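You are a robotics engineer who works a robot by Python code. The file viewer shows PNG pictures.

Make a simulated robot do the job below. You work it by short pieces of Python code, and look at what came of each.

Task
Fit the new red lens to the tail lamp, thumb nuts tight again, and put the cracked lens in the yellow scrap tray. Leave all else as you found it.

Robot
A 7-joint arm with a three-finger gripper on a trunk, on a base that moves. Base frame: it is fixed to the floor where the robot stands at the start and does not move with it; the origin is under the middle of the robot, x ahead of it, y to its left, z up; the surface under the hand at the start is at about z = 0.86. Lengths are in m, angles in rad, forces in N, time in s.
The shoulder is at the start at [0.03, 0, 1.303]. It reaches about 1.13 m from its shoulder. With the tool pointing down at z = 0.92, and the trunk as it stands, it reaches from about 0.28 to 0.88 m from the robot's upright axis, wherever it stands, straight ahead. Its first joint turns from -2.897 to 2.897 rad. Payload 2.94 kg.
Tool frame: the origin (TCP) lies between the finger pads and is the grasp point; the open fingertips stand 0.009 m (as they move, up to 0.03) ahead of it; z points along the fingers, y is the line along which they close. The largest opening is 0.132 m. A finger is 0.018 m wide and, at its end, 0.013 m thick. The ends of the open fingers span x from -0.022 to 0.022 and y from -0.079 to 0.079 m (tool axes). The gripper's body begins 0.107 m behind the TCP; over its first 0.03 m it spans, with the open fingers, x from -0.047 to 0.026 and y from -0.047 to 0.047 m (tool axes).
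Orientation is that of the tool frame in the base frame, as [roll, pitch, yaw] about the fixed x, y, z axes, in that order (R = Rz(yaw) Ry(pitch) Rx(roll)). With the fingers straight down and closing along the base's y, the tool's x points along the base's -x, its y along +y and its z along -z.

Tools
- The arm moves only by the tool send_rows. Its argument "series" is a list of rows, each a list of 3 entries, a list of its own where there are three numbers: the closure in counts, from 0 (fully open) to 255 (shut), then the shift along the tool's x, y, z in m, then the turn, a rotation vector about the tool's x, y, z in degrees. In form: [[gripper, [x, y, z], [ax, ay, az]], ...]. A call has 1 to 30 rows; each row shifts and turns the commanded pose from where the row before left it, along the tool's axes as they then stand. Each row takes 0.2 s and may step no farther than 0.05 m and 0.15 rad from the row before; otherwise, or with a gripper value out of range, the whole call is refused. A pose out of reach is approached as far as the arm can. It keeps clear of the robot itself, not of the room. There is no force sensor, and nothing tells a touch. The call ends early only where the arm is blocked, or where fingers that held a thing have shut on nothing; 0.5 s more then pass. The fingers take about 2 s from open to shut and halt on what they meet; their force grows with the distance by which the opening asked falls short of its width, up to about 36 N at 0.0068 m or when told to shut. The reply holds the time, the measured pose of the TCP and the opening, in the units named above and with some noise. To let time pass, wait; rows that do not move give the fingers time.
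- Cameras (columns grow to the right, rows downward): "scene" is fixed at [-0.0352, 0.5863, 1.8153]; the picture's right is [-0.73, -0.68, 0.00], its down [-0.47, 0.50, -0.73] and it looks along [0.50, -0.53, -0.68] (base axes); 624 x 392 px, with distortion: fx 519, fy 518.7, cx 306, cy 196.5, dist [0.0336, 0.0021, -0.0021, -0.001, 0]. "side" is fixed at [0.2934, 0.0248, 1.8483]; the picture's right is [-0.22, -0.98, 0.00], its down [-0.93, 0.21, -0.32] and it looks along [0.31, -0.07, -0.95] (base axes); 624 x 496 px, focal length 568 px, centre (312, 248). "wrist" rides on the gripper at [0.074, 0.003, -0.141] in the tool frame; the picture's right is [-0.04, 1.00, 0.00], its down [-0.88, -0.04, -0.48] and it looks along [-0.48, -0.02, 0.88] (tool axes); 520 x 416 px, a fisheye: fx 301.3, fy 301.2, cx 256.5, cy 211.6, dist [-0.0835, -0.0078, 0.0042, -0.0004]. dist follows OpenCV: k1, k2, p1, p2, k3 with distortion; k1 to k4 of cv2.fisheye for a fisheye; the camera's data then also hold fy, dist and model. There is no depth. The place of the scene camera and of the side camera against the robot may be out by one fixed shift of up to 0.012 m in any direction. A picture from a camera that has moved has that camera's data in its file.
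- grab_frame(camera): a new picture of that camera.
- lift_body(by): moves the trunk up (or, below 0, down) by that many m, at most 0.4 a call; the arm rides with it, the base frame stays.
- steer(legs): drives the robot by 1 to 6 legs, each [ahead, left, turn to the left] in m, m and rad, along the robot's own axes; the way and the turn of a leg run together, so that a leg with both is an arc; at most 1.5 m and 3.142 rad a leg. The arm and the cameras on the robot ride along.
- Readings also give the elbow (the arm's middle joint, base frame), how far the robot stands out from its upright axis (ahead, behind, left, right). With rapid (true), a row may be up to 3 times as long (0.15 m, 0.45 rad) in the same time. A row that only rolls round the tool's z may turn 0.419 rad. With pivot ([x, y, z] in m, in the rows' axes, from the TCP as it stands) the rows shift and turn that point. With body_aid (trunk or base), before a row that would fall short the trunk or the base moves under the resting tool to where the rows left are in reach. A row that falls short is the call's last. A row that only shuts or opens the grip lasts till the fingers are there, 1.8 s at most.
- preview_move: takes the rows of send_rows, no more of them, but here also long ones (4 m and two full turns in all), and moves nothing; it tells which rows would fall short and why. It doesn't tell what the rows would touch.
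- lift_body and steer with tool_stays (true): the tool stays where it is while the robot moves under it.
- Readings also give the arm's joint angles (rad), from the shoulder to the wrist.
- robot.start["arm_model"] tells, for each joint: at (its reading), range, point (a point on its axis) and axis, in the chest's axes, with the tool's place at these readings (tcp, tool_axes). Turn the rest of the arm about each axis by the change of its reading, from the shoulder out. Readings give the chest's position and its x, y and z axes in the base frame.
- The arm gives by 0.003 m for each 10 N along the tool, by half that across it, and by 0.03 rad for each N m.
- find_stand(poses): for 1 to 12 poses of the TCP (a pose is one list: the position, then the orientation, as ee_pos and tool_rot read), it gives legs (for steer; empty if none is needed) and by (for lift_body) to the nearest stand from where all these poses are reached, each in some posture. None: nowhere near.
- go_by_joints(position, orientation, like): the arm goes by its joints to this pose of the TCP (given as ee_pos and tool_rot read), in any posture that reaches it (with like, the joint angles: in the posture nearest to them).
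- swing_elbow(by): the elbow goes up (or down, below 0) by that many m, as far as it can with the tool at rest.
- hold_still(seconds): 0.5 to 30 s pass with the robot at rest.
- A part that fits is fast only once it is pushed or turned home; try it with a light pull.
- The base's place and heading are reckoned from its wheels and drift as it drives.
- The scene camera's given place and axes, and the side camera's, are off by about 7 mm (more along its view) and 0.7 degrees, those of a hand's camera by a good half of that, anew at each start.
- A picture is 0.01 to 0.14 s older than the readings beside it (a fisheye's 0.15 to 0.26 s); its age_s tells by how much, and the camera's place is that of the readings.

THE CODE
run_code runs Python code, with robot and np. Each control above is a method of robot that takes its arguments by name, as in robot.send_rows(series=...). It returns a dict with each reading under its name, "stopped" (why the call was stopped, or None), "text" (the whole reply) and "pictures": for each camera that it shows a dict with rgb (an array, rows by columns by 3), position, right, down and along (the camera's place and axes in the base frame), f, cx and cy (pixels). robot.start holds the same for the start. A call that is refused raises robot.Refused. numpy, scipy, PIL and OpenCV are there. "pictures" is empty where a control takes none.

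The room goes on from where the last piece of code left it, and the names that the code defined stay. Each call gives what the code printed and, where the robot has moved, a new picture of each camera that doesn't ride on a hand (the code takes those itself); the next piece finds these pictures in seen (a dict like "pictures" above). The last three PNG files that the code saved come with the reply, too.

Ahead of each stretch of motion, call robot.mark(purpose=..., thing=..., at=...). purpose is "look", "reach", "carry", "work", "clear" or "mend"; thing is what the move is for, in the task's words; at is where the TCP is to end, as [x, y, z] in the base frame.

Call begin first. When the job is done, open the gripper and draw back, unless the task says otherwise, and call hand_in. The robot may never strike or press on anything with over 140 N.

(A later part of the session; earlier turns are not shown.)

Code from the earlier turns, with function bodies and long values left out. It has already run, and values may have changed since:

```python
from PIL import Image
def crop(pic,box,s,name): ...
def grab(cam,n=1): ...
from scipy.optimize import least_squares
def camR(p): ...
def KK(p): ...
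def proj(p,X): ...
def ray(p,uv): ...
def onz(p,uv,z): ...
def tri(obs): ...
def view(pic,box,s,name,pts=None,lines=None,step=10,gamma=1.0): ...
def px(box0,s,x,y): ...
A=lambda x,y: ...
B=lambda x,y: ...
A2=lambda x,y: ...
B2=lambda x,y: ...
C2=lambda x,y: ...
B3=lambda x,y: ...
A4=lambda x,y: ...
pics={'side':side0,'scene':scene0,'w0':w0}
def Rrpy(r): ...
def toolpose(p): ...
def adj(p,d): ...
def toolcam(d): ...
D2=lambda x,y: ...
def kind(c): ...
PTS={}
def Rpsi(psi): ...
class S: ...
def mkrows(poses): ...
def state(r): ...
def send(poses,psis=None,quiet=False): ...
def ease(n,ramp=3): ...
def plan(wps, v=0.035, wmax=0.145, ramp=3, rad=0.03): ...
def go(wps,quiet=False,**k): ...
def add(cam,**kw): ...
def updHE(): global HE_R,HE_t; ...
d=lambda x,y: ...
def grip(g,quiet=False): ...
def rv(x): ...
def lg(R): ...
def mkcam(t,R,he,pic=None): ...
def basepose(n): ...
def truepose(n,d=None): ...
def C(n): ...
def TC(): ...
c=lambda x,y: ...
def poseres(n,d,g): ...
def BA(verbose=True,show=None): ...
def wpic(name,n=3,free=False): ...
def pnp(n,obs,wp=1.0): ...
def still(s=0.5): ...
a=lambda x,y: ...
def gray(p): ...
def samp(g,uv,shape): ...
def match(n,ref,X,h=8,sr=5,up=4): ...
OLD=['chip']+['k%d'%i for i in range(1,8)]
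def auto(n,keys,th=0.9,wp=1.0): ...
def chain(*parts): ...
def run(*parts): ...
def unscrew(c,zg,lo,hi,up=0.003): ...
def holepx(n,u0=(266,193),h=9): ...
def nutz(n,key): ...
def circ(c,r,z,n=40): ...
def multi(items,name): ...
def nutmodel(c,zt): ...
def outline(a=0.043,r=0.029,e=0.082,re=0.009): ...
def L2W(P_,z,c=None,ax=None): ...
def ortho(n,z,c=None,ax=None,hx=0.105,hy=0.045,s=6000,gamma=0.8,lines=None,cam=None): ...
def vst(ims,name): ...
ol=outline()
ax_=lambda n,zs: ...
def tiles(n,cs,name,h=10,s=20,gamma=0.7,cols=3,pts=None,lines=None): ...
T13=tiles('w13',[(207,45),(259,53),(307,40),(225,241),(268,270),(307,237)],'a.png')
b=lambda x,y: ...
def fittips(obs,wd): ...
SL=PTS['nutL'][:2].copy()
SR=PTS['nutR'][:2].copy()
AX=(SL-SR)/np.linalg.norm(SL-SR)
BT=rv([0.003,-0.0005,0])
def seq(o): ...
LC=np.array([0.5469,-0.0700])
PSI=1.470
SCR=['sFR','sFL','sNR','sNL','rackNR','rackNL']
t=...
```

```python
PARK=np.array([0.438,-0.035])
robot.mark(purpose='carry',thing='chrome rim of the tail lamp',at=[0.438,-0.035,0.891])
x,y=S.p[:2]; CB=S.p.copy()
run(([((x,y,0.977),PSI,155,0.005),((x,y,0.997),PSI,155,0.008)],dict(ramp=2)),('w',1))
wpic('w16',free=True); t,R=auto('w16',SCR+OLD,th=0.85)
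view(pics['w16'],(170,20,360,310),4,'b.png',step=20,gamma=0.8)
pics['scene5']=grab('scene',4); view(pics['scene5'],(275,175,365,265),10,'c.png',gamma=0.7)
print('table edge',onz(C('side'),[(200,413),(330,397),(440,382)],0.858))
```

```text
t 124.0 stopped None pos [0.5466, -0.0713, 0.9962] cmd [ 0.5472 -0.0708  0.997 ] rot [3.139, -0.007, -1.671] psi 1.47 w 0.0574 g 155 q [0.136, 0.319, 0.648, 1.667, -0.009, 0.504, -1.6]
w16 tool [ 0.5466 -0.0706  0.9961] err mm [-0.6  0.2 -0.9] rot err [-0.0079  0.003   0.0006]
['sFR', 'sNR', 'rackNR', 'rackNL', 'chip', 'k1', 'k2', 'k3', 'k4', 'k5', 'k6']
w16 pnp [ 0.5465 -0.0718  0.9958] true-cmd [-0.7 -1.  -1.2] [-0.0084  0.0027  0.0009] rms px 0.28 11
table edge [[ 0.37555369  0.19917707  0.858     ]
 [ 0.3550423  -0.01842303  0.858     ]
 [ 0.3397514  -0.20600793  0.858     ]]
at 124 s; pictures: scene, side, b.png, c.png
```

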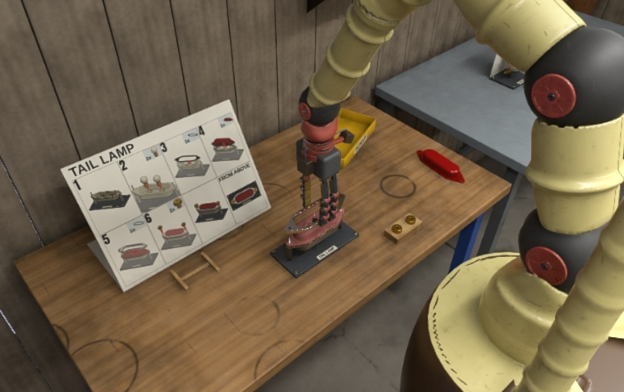

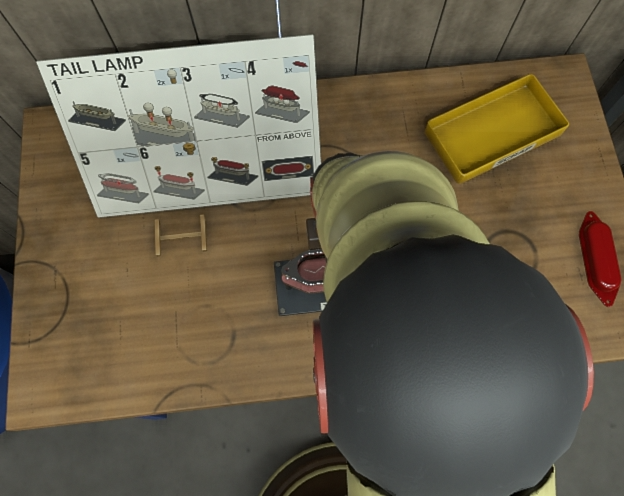

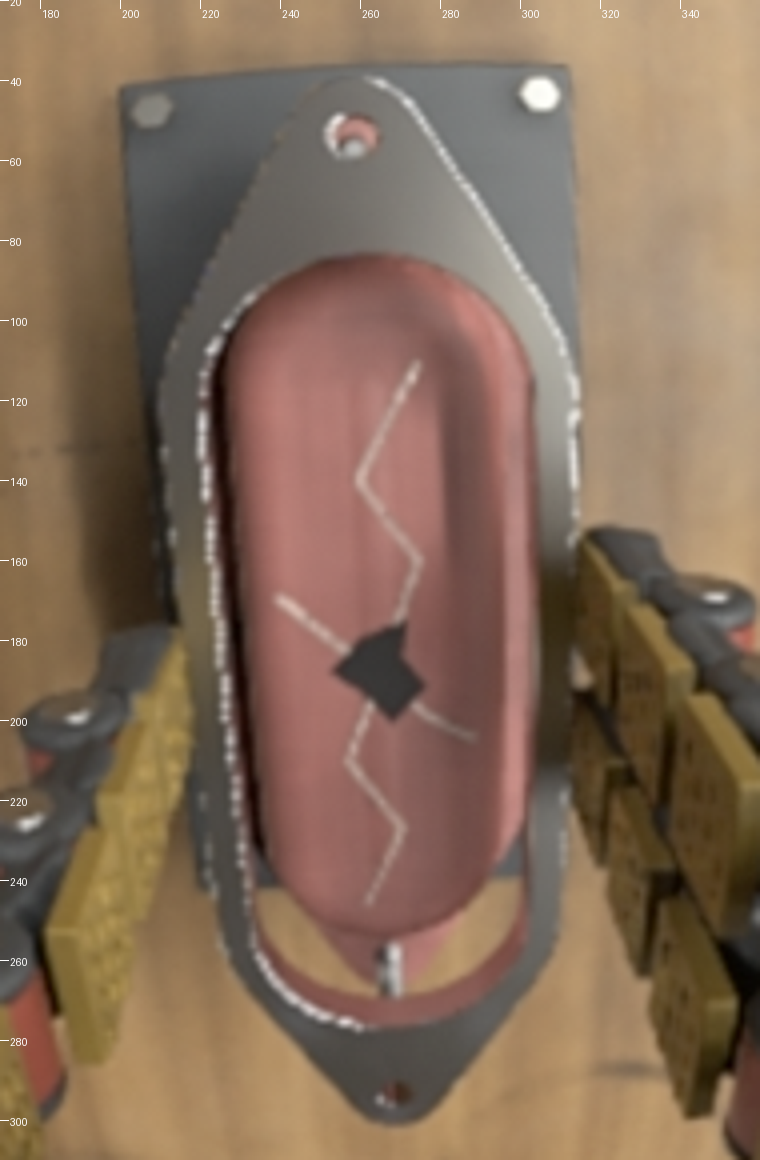

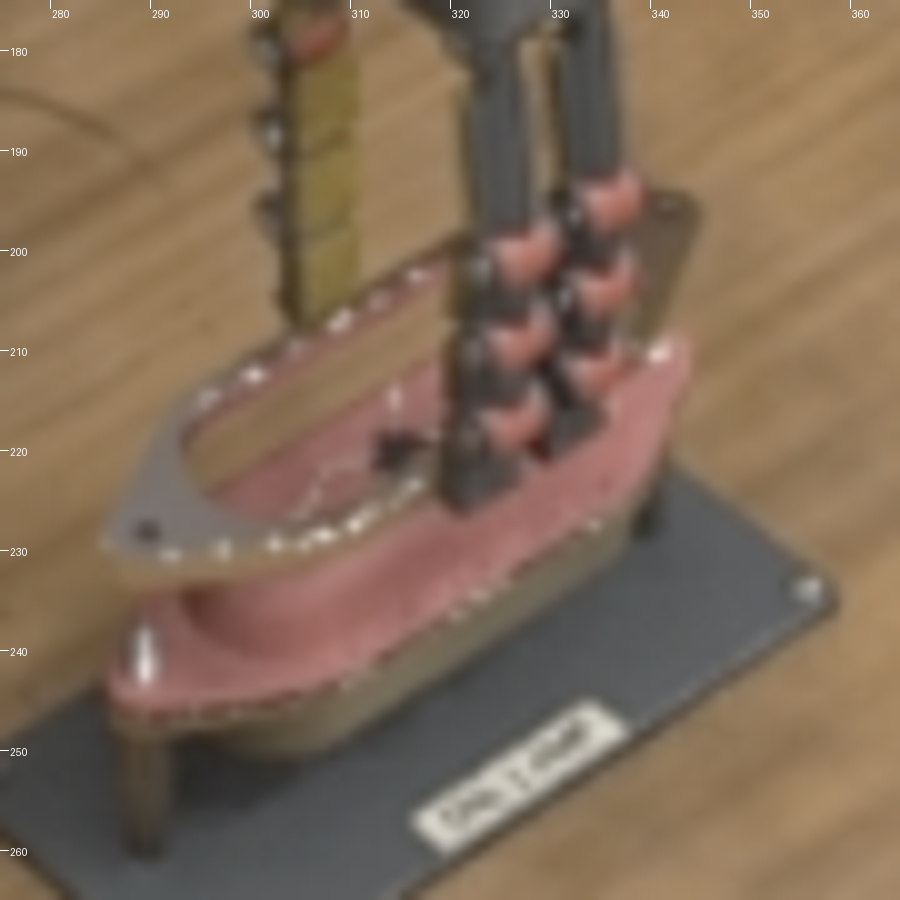

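```python
PARK=np.array([0.433,-0.040])
robot.mark(purpose='carry',thing='chrome rim of the tail lamp',at=[0.433,-0.040,0.892])
run(([((0.475,-0.052,0.997),PSI,155),((PARK[0]+0.003,PARK[1],0.960),PSI,155),((PARK[0],PARK[1],0.905),PSI,155,0.022),((PARK[0],PARK[1],0.8925),PSI,155,0.005)],dict(ramp=2,v=0.028)),('w',1))
wpic('w17'); t,R=auto('w17',SCR+OLD,th=0.85)
view(pics['w17'],(0,0,520,416),2.5,'a.png',step=20,pts=proj(C('w17'),list(PTS.values())))
pics['scene5']=grab('scene',4); view(pics['scene5'],(290,210,400,300),10,'c.png',gamma=0.7)
```

```text
t 126.5 stopped None pos [0.4322, -0.0385, 0.8918] cmd [ 0.433  -0.04    0.8925] rot [3.138, -0.002, -1.671] psi 1.47 w 0.0574 g 155 q [0.098, 0.321, 0.848, 1.812, 0.0, 0.161, -1.569]
w17 tool [ 0.4323 -0.0379  0.8921] err mm [-0.7  2.1 -0.4] rot err [-0.0046  0.0055 -0.0002]
['sNR', 'chip', 'k1', 'k2', 'k3', 'k4']
w17 pnp [ 0.4324 -0.0391  0.8939] true-cmd [-0.6  0.9  1.4] [-0.0044  0.0044 -0.0001] rms px 0.56 6
at 127 s; pictures: scene, side, a.png, c.png
```

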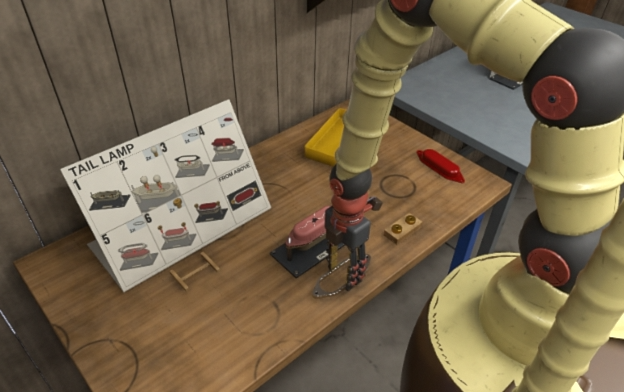

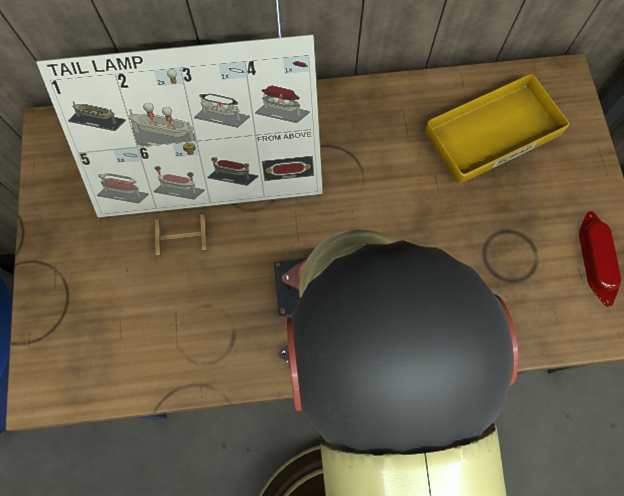

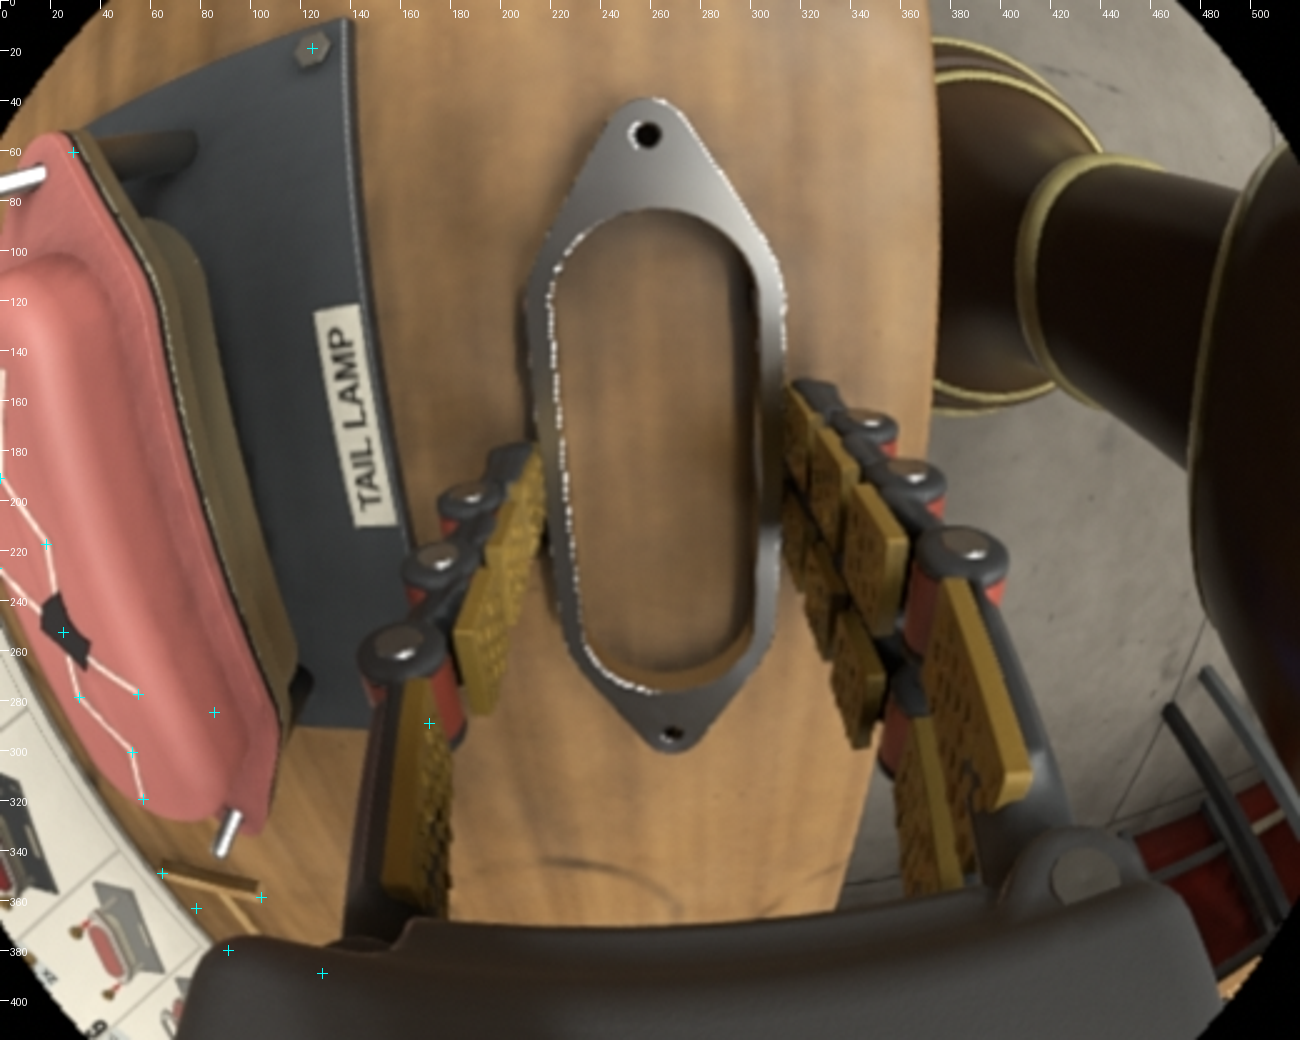

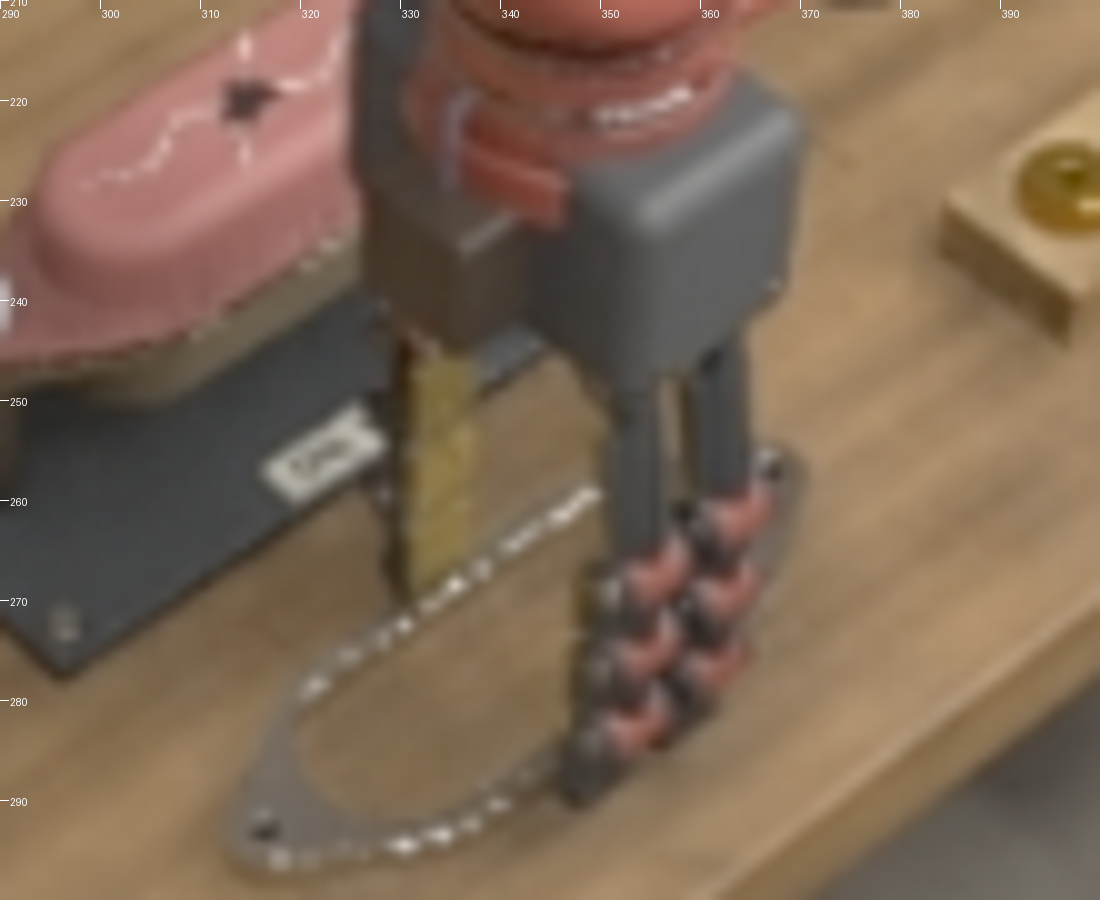

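```python
robot.mark(purpose='clear',thing='chrome rim of the tail lamp',at=[0.433,-0.040,0.92])
run(('g',112))
wpic('w18',free=True); t,R=auto('w18',SCR+OLD,th=0.85)
multi([(pics['w17'],(190,25,340,315),4,dict(gamma=0.8,step=20)),(pics['w18'],(190,25,340,315),4,dict(gamma=0.8,step=20))],'a.png')
robot.mark(purpose='reach',thing='cracked lens',at=[0.547,-0.070,0.961])
run(([((PARK[0],PARK[1],0.915),PSI,112,0.012),((PARK[0]+0.008,PARK[1],0.985),PSI,120),((0.485,-0.055,1.008),PSI,125),((0.542,-0.070,1.005),PSI,125),((0.5473,-0.0703,0.980),PSI,125,0.016),((0.5473,-0.0703,0.9607),PSI,125,0.010)],dict(ramp=2,v=0.03)),('g',179),('w',1))
wpic('w19'); t,R=auto('w19',SCR+OLD,th=0.85)
view(pics['w19'],(170,20,360,310),4,'b.png',step=20,gamma=0.8)
TRc=np.mean([PTS[k] for k in('trayFL','trayFR','trayNR','trayNL')],0); print([PTS[k].round(4) for k in('trayFL','trayFR','trayNR','trayNL')],TRc)
```

```text
t 127.5 stopped None pos [0.433, -0.0378, 0.8934] cmd [ 0.433  -0.04    0.8925] rot [3.137, -0.002, -1.671] psi 1.47 w 0.0739 g 112 q [0.098, 0.321, 0.846, 1.81, -0.003, 0.164, -1.566]
w18 tool [ 0.4326 -0.0384  0.8927] err mm [-0.4  1.6  0.2] rot err [-0.0028  0.0048  0.0004]
['sNR', 'chip', 'k1', 'k2', 'k3', 'k4']
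w18 pnp [ 0.433  -0.0392  0.8931] true-cmd [0.  0.8 0.6] [-0.0035  0.0044  0.0008] rms px 0.54 6
t 132.0 stopped None pos [0.5452, -0.0686, 0.9598] cmd [ 0.5473 -0.0703  0.9607] rot [3.14, -0.003, -1.668] psi 1.47 w 0.0442 g 179 q [0.134, 0.379, 0.677, 1.634, -0.003, 0.45, -1.604]
w19 tool [ 0.5459 -0.0691  0.9598] err mm [-1.4  1.2 -0.9] rot err [-0.0052  0.0034  0.0024]
['sFR', 'sNR', 'rackNR', 'chip', 'k1', 'k2', 'k3', 'k4', 'k5', 'k6']
w19 pnp [ 0.5467 -0.07    0.9601] true-cmd [-0.6  0.3 -0.6] [-0.0053  0.0028  0.0017] rms px 0.37 10
[array([ 0.8067, -0.3102,  0.8985]), array([ 0.8651, -0.537 ,  0.8985]), array([ 0.7448, -0.5682,  0.8985]), array([ 0.6852, -0.3414,  0.8985])] [ 0.77544946 -0.43919351  0.89852786]
at 132 s; pictures: scene, side, a.png, b.png
```

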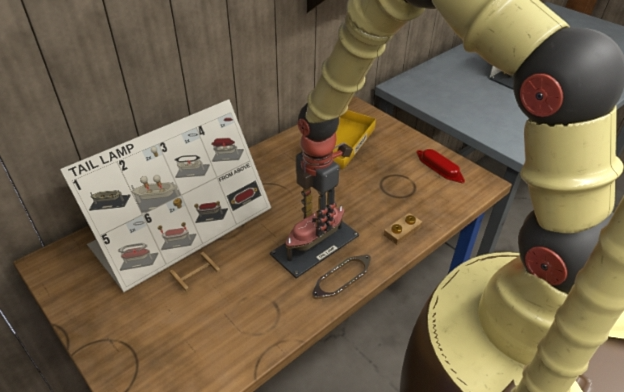

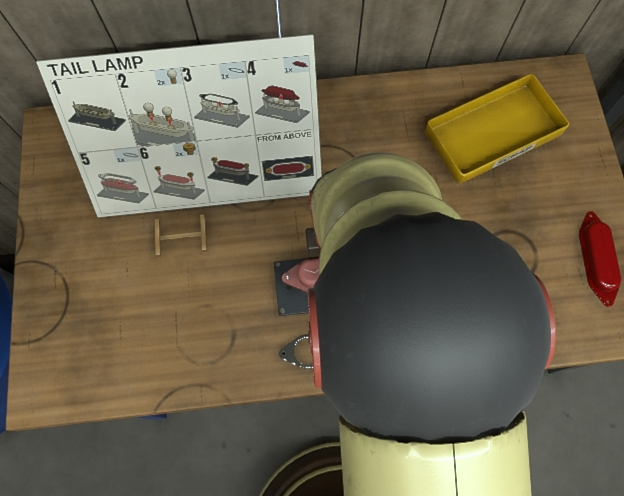

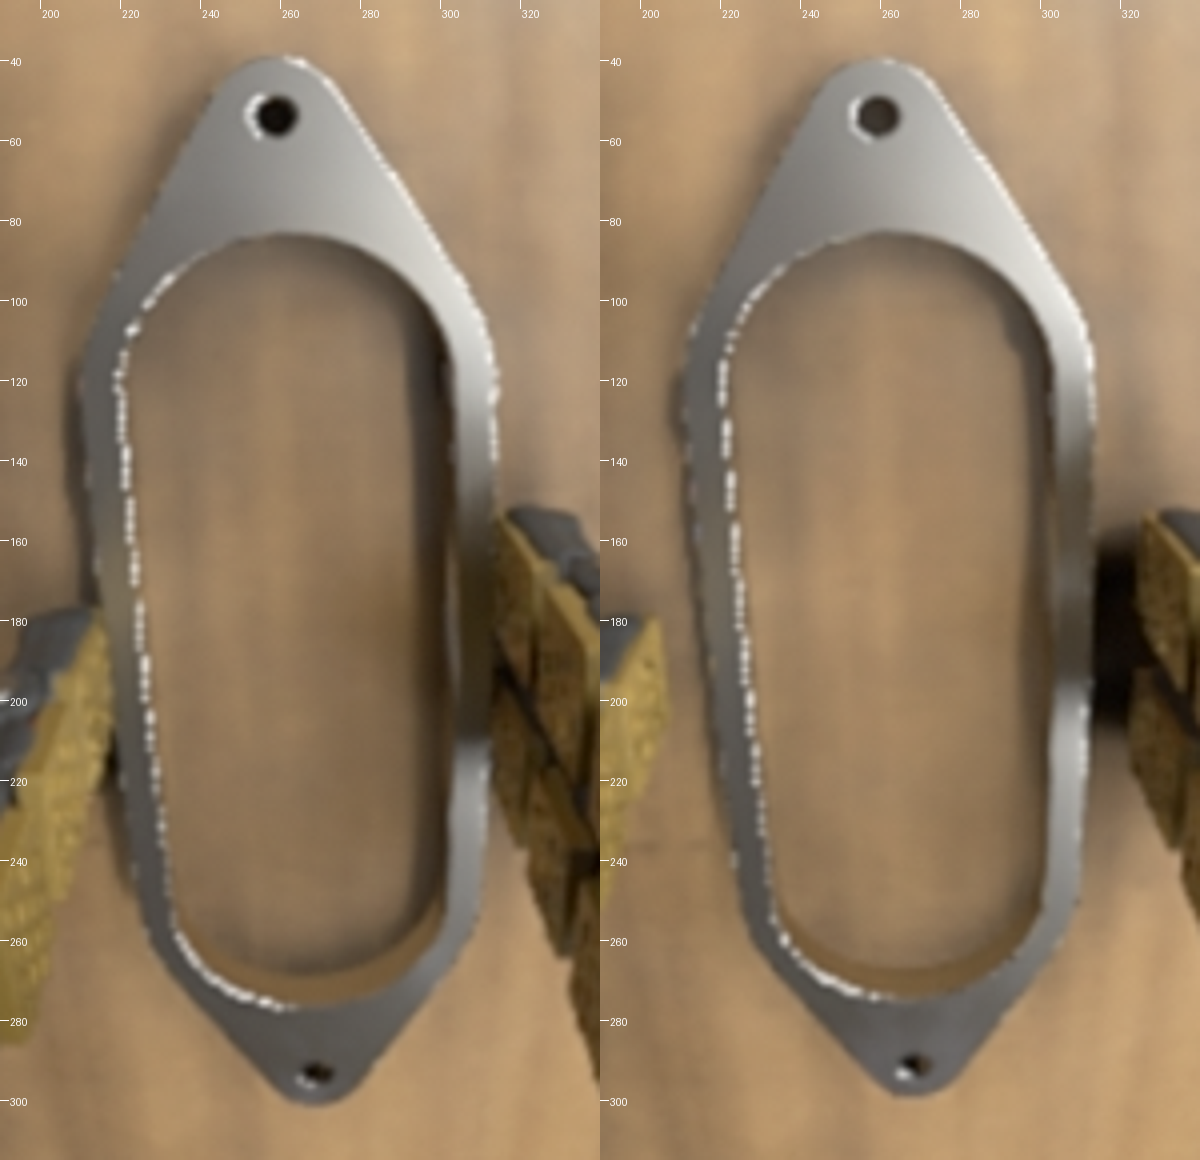

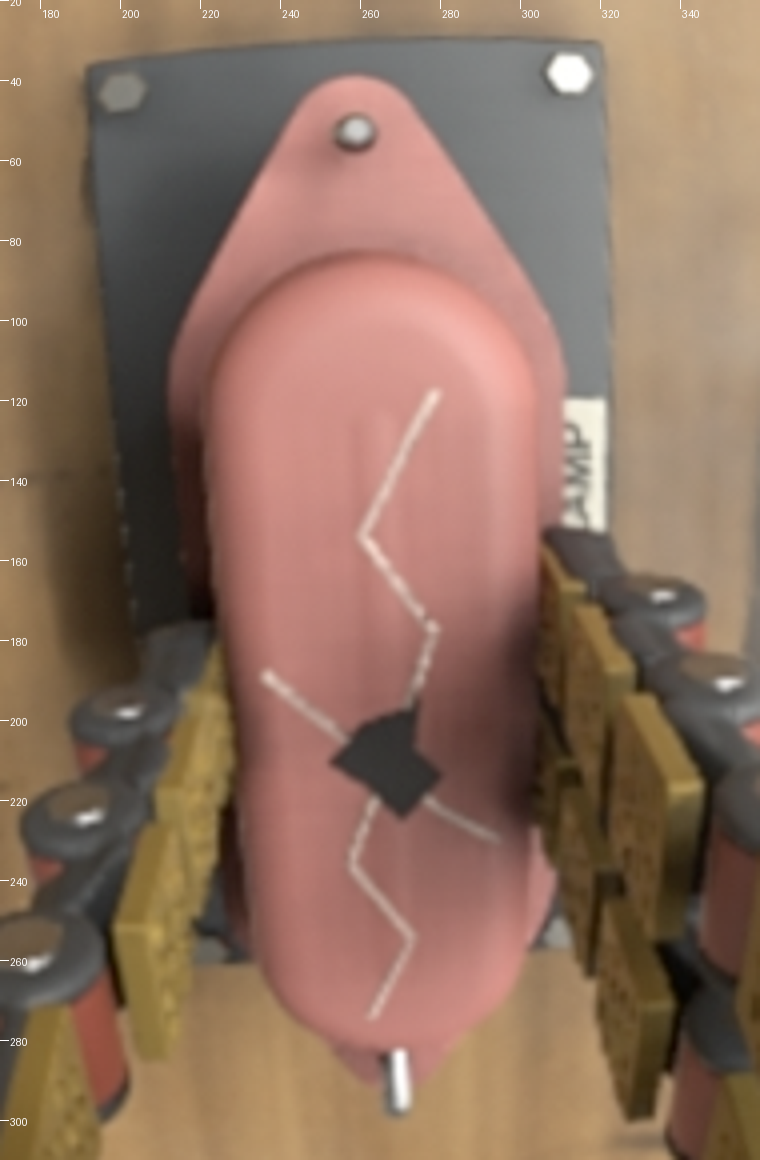

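```python
ta=(PTS['trayNL']+PTS['trayFL']-PTS['trayNR']-PTS['trayFR'])[:2]; ta/=np.linalg.norm(ta); TPSI=np.arctan2(ta[1],ta[0]); tn=np.array([-ta[1],ta[0]])
TP_=TRc[:2]+0.008*ta+0.006*tn; print(TP_,TPSI)
robot.mark(purpose='carry',thing='cracked lens',at=[float(TP_[0]),float(TP_[1]),0.898])
x,y=S.p[:2]
run(([((x,y,0.983),PSI,179,0.005),((x,y,1.010),PSI,179,0.010)],dict(ramp=2)),('w',1))
wpic('w20',free=True); t,R=auto('w20',SCR,th=0.85)
view(pics['w20'],(170,20,360,310),4,'b.png',step=20,gamma=0.8)
pics['scene5']=grab('scene',4); view(pics['scene5'],(275,175,365,265),10,'c.png',gamma=0.7)
o=plan([((x+0.04,y-0.06,1.02),PSI+0.06,179),((TP_[0]-0.01,TP_[1]+0.015,0.99),TPSI,179),((TP_[0],TP_[1],0.955),TPSI,179,0.02),((TP_[0],TP_[1],0.898),TPSI,179,0.015)],ramp=2)
print(robot.preview_move(series=mkrows(seq(o)[0]))['text'])
```

```text
[ 0.76762873 -0.43296164] 1.8252797900595628
t 134.3 stopped None pos [0.5468, -0.0692, 1.009] cmd [ 0.5473 -0.0703  1.01  ] rot [3.14, -0.003, -1.668] psi 1.47 w 0.0442 g 179 q [0.134, 0.298, 0.641, 1.67, -0.005, 0.531, -1.602]
w20 tool [ 0.5466 -0.0696  1.0092] err mm [-0.7  0.7 -0.8] rot err [-0.0054  0.0018  0.002 ]
['sFR', 'sNR', 'rackNR', 'rackNL']
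w20 pnp [ 0.5473 -0.0704  1.0097] true-cmd [-0.  -0.1 -0.3] [-0.0061  0.0005  0.0017] rms px 0.24 4
every row is in reach
at 134 s; pictures: scene, side, b.png, c.png
```

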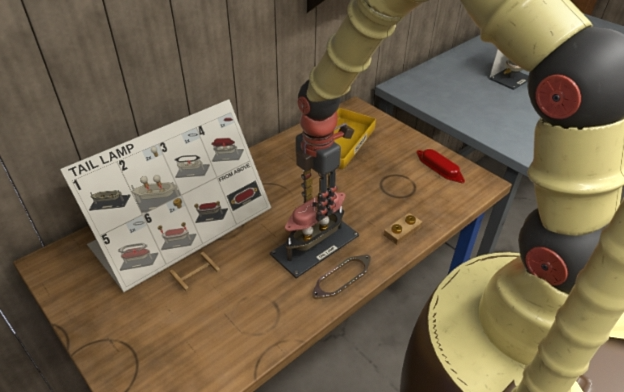

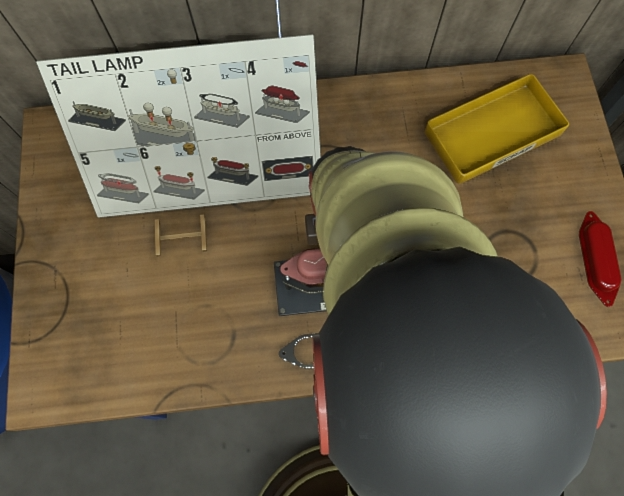

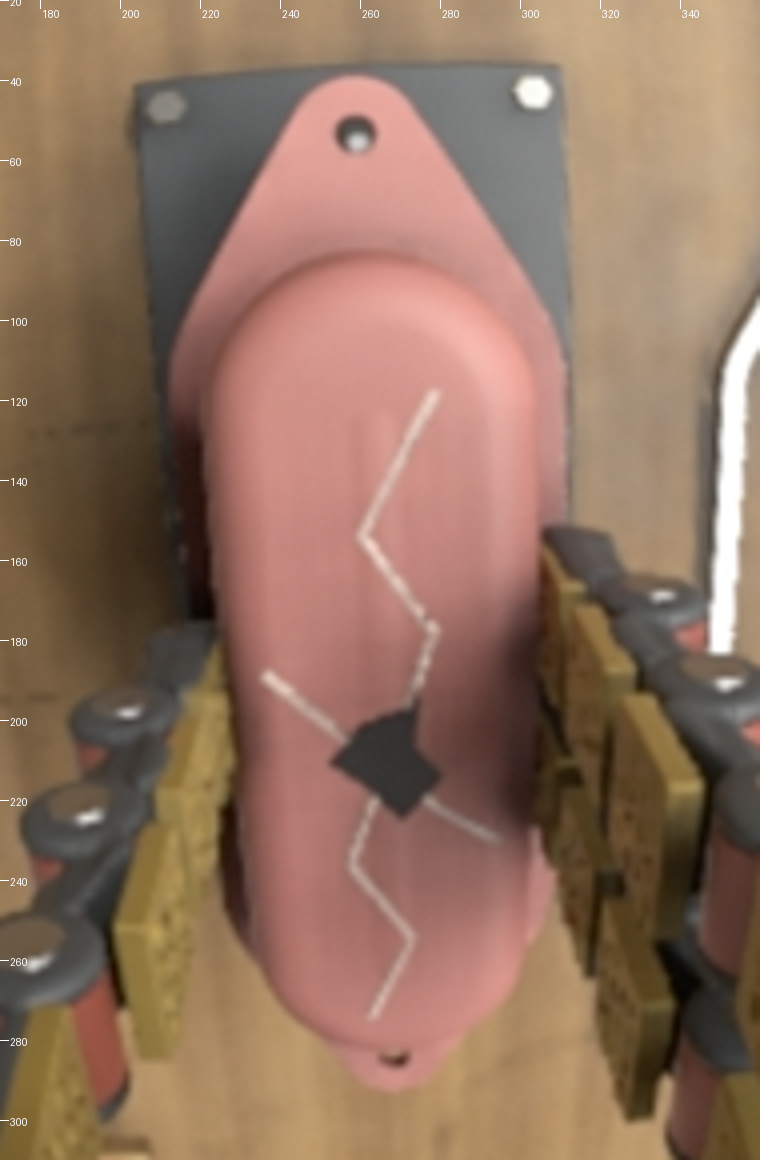

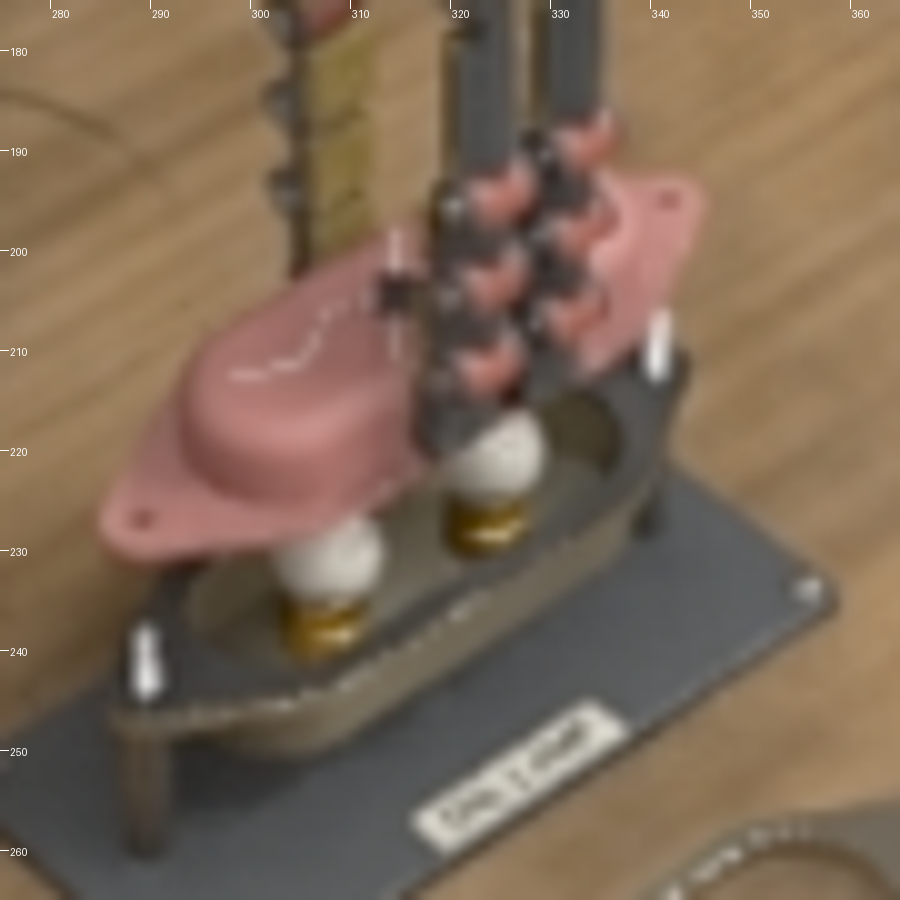

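```python
run(([((x+0.035,y-0.07,1.018),PSI+0.06,179),((TP_[0]-0.012,TP_[1]+0.02,0.985),TPSI,179),((TP_[0],TP_[1],0.948),TPSI,179,0.02)],dict(ramp=2)),('w',1))
wpic('w21',free=True)
view(pics['w21'],(0,0,520,416),2.2,'a.png',step=20,pts=proj(C('w21'),[PTS[k] for k in('trayFL','trayFR','trayNR','trayNL','sFR','sNR')]))
pics['side3']=grab('side',8); pics['scene6']=grab('scene',8)
multi([(pics['side3'],(270,245,400,320),6,dict(gamma=0.6)),(pics['scene6'],(275,195,355,265),7,dict(gamma=0.6))],'c.png')
```

```text
t 138.7 stopped None pos [0.7658, -0.4334, 0.9464] cmd [ 0.7676 -0.433   0.948 ] rot [-3.14, -0.001, -1.318] psi 1.825 w 0.0442 g 179 q [0.532, 1.365, 0.087, 0.489, 0.002, 1.19, -2.354]
w21 tool [ 0.7666 -0.4325  0.9471] err mm [-1.   0.5 -0.9] rot err [-0.0033 -0.0007 -0.002 ]
at 139 s; pictures: scene, side, a.png, c.png
```

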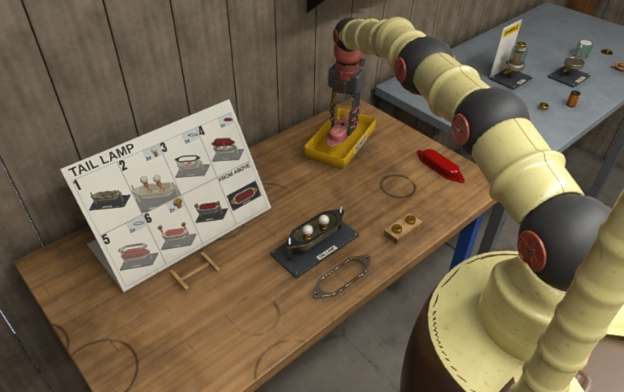

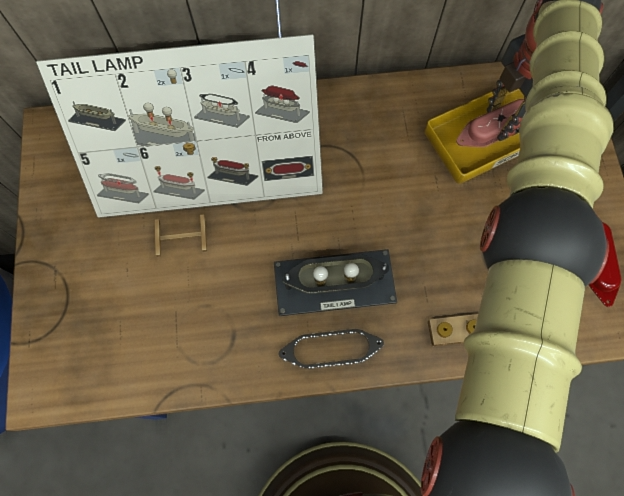

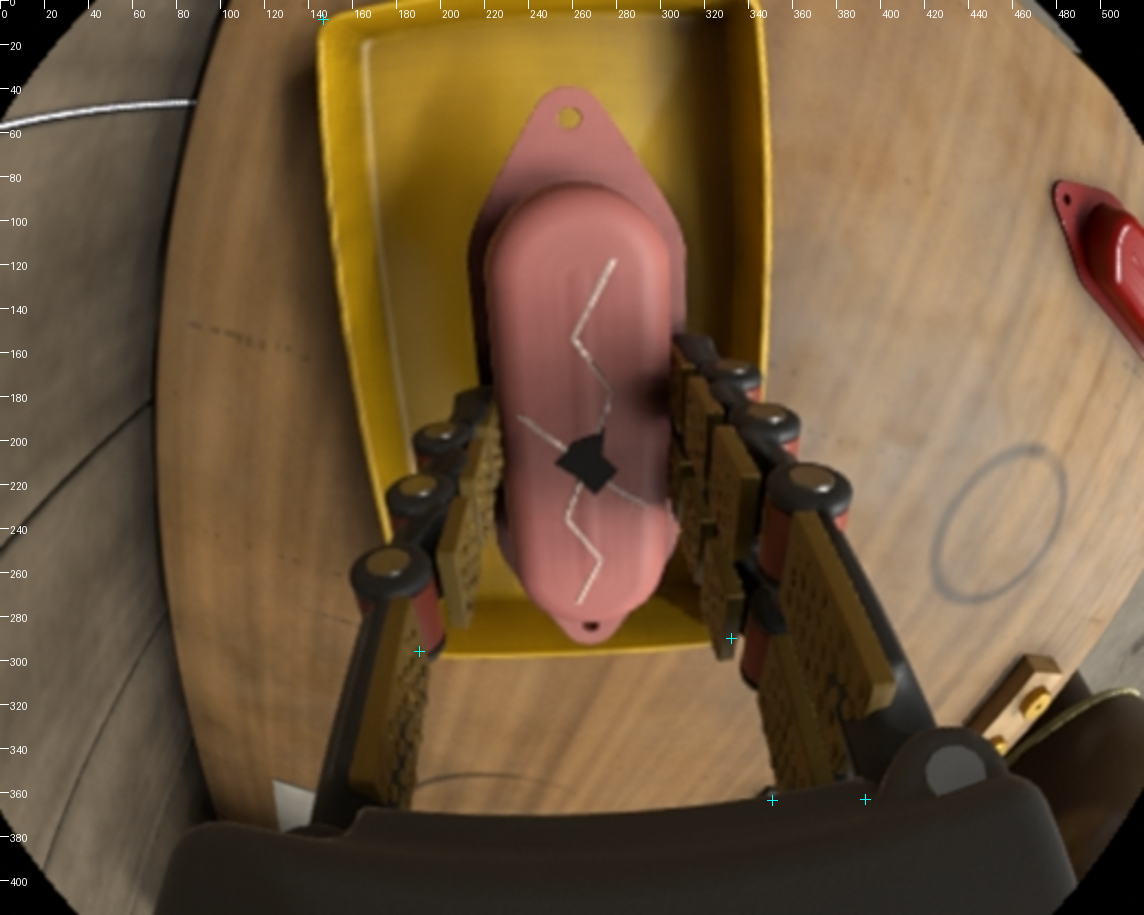

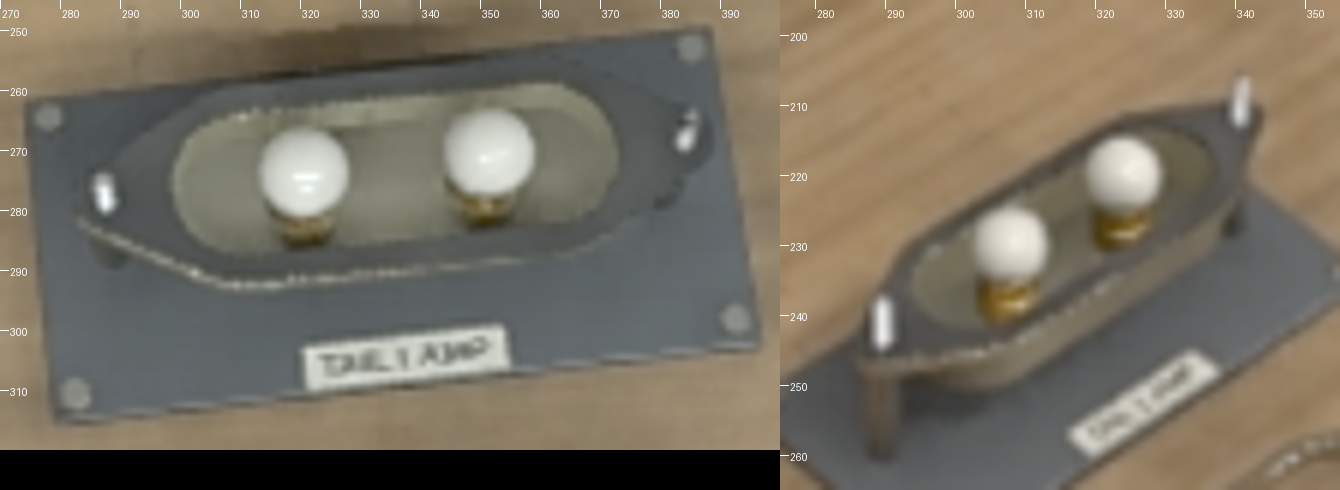

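```python
TQ=TP_-0.003*tn
o=plan([((TQ[0],TQ[1],0.912),TPSI,179,0.014),((TQ[0],TQ[1],0.8985),TPSI,179,0.006)],ramp=2)
pv=robot.preview_move(series=mkrows(seq(o)[0]))['text']; print(pv); assert 'every row' in pv
send(*seq(o))
wpic('w22')
robot.mark(purpose='clear',thing='cracked lens',at=[float(TQ[0]),float(TQ[1]),0.96])
run(('g',148))
wpic('w23',free=True)
multi([(pics['w22'],(120,10,400,330),2.5,dict(gamma=0.8,step=20)),(pics['w23'],(120,10,400,330),2.5,dict(gamma=0.8,step=20))],'a.png')
```

```text
every row is in reach
t 140.2 stopped None pos [0.7707, -0.4315, 0.8996] cmd [ 0.7705 -0.4322  0.8985] rot [3.141, 0.0, -1.318] psi 1.825 w 0.0442 g 179 q [0.529, 1.51, 0.031, 0.389, 0.0, 1.204, -2.353]
w22 tool [ 0.7703 -0.4313  0.8994] err mm [-0.2  0.9  0.9] rot err [-0.0029  0.0019 -0.0031]
t 141.0 stopped None pos [0.7703, -0.4328, 0.8977] cmd [ 0.7705 -0.4322  0.8985] rot [3.14, 0.003, -1.31] psi 1.825 w 0.0553 g 148 q [0.529, 1.531, 0.016, 0.372, 0.002, 1.218, -2.361]
w23 tool [ 0.7705 -0.4324  0.8981] err mm [-0.  -0.2 -0.4] rot err [-0.0012  0.0031  0.0053]
at 141 s; pictures: scene, side, a.png
```

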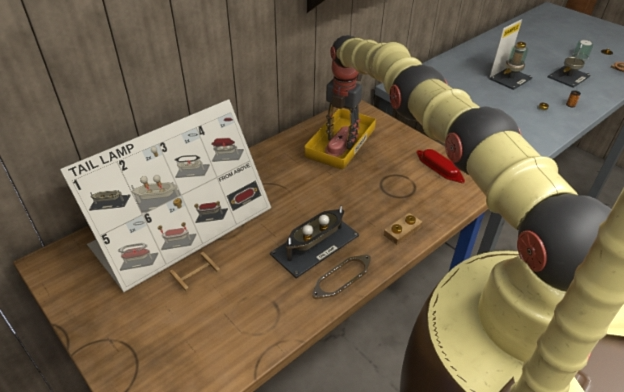

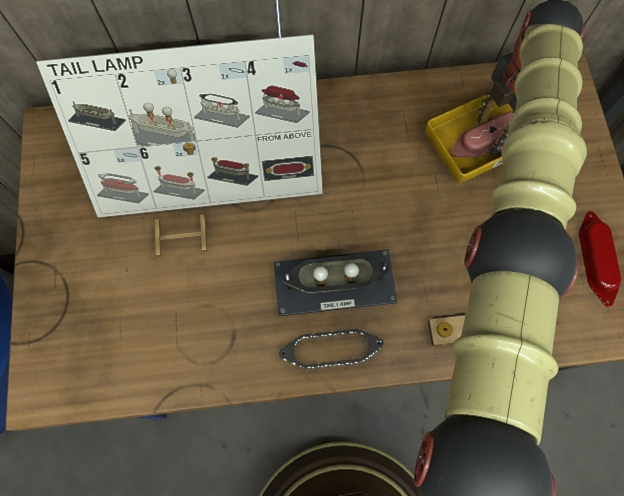

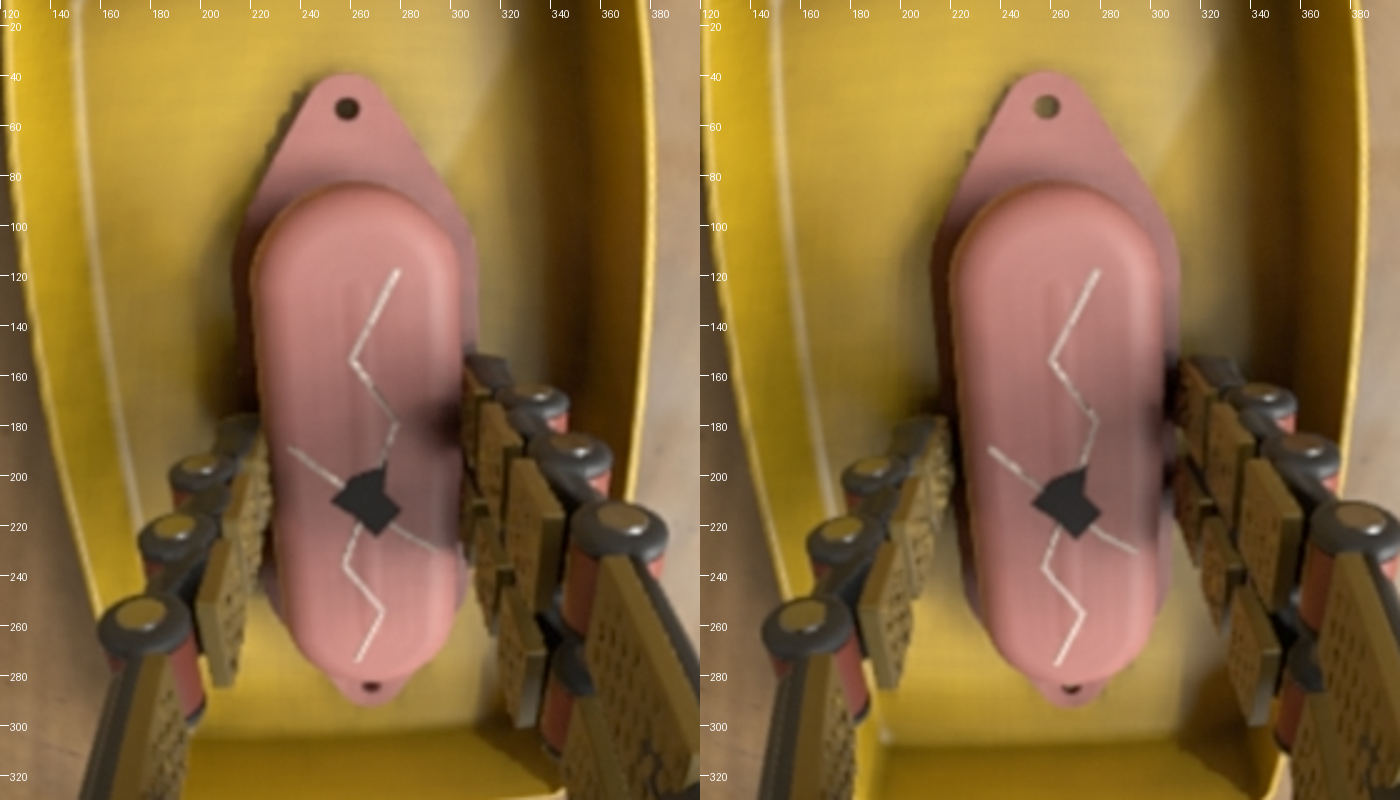

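```python
NC=(PTS['lensN']+PTS['lensF'])/2; d=PTS['lensF']-PTS['lensN']; NPSI=np.arctan2(d[1],d[0]); print(NC,NPSI)
robot.mark(purpose='reach',thing='new red lens',at=[float(NC[0]),float(NC[1]),0.896])
run(([((TQ[0],TQ[1],0.950),TPSI,148,0.016),((TQ[0]-0.05,TQ[1]-0.015,0.985),TPSI-0.3,135),((NC[0]+0.012,NC[1]+0.005,0.970),NPSI+0.08,120),((NC[0],NC[1],0.932),NPSI,120,0.02)],dict(ramp=2,wmax=0.148)),('w',2))
wpic('w24',free=True)
view(pics['w24'],(0,0,520,416),2.2,'a.png',step=20,pts=proj(C('w24'),list(PTS.values())))
nax=np.array([np.cos(NPSI),np.sin(NPSI)]); dome=outline(0.0425,0.0222,re=0)
vst([ortho('w24',0.862,NC,nax,lines=[ol,dome,circ((-0.082,0),0.003,0),circ((0.082,0),0.003,0)]),ortho('w19',0.927,lines=[ol,dome,circ((-0.082,0),0.003,0),circ((0.082,0),0.003,0)])],'c.png')
```

```text
[ 0.4900166  -0.54812704  0.86218467] -0.1787840565306946
t 146.2 stopped None pos [0.4915, -0.5476, 0.9315] cmd [ 0.49   -0.5481  0.932 ] rot [3.14, 0.0, 2.972] psi -0.179 w 0.0688 g 120 q [0.873, 0.841, 0.45, 1.08, 0.003, 0.768, -0.703]
w24 tool [ 0.4907 -0.5473  0.932 ] err mm [0.7 0.8 0. ] rot err [-0.0007  0.0013  0.0073]
at 146 s; pictures: scene, side, a.png, c.png
```

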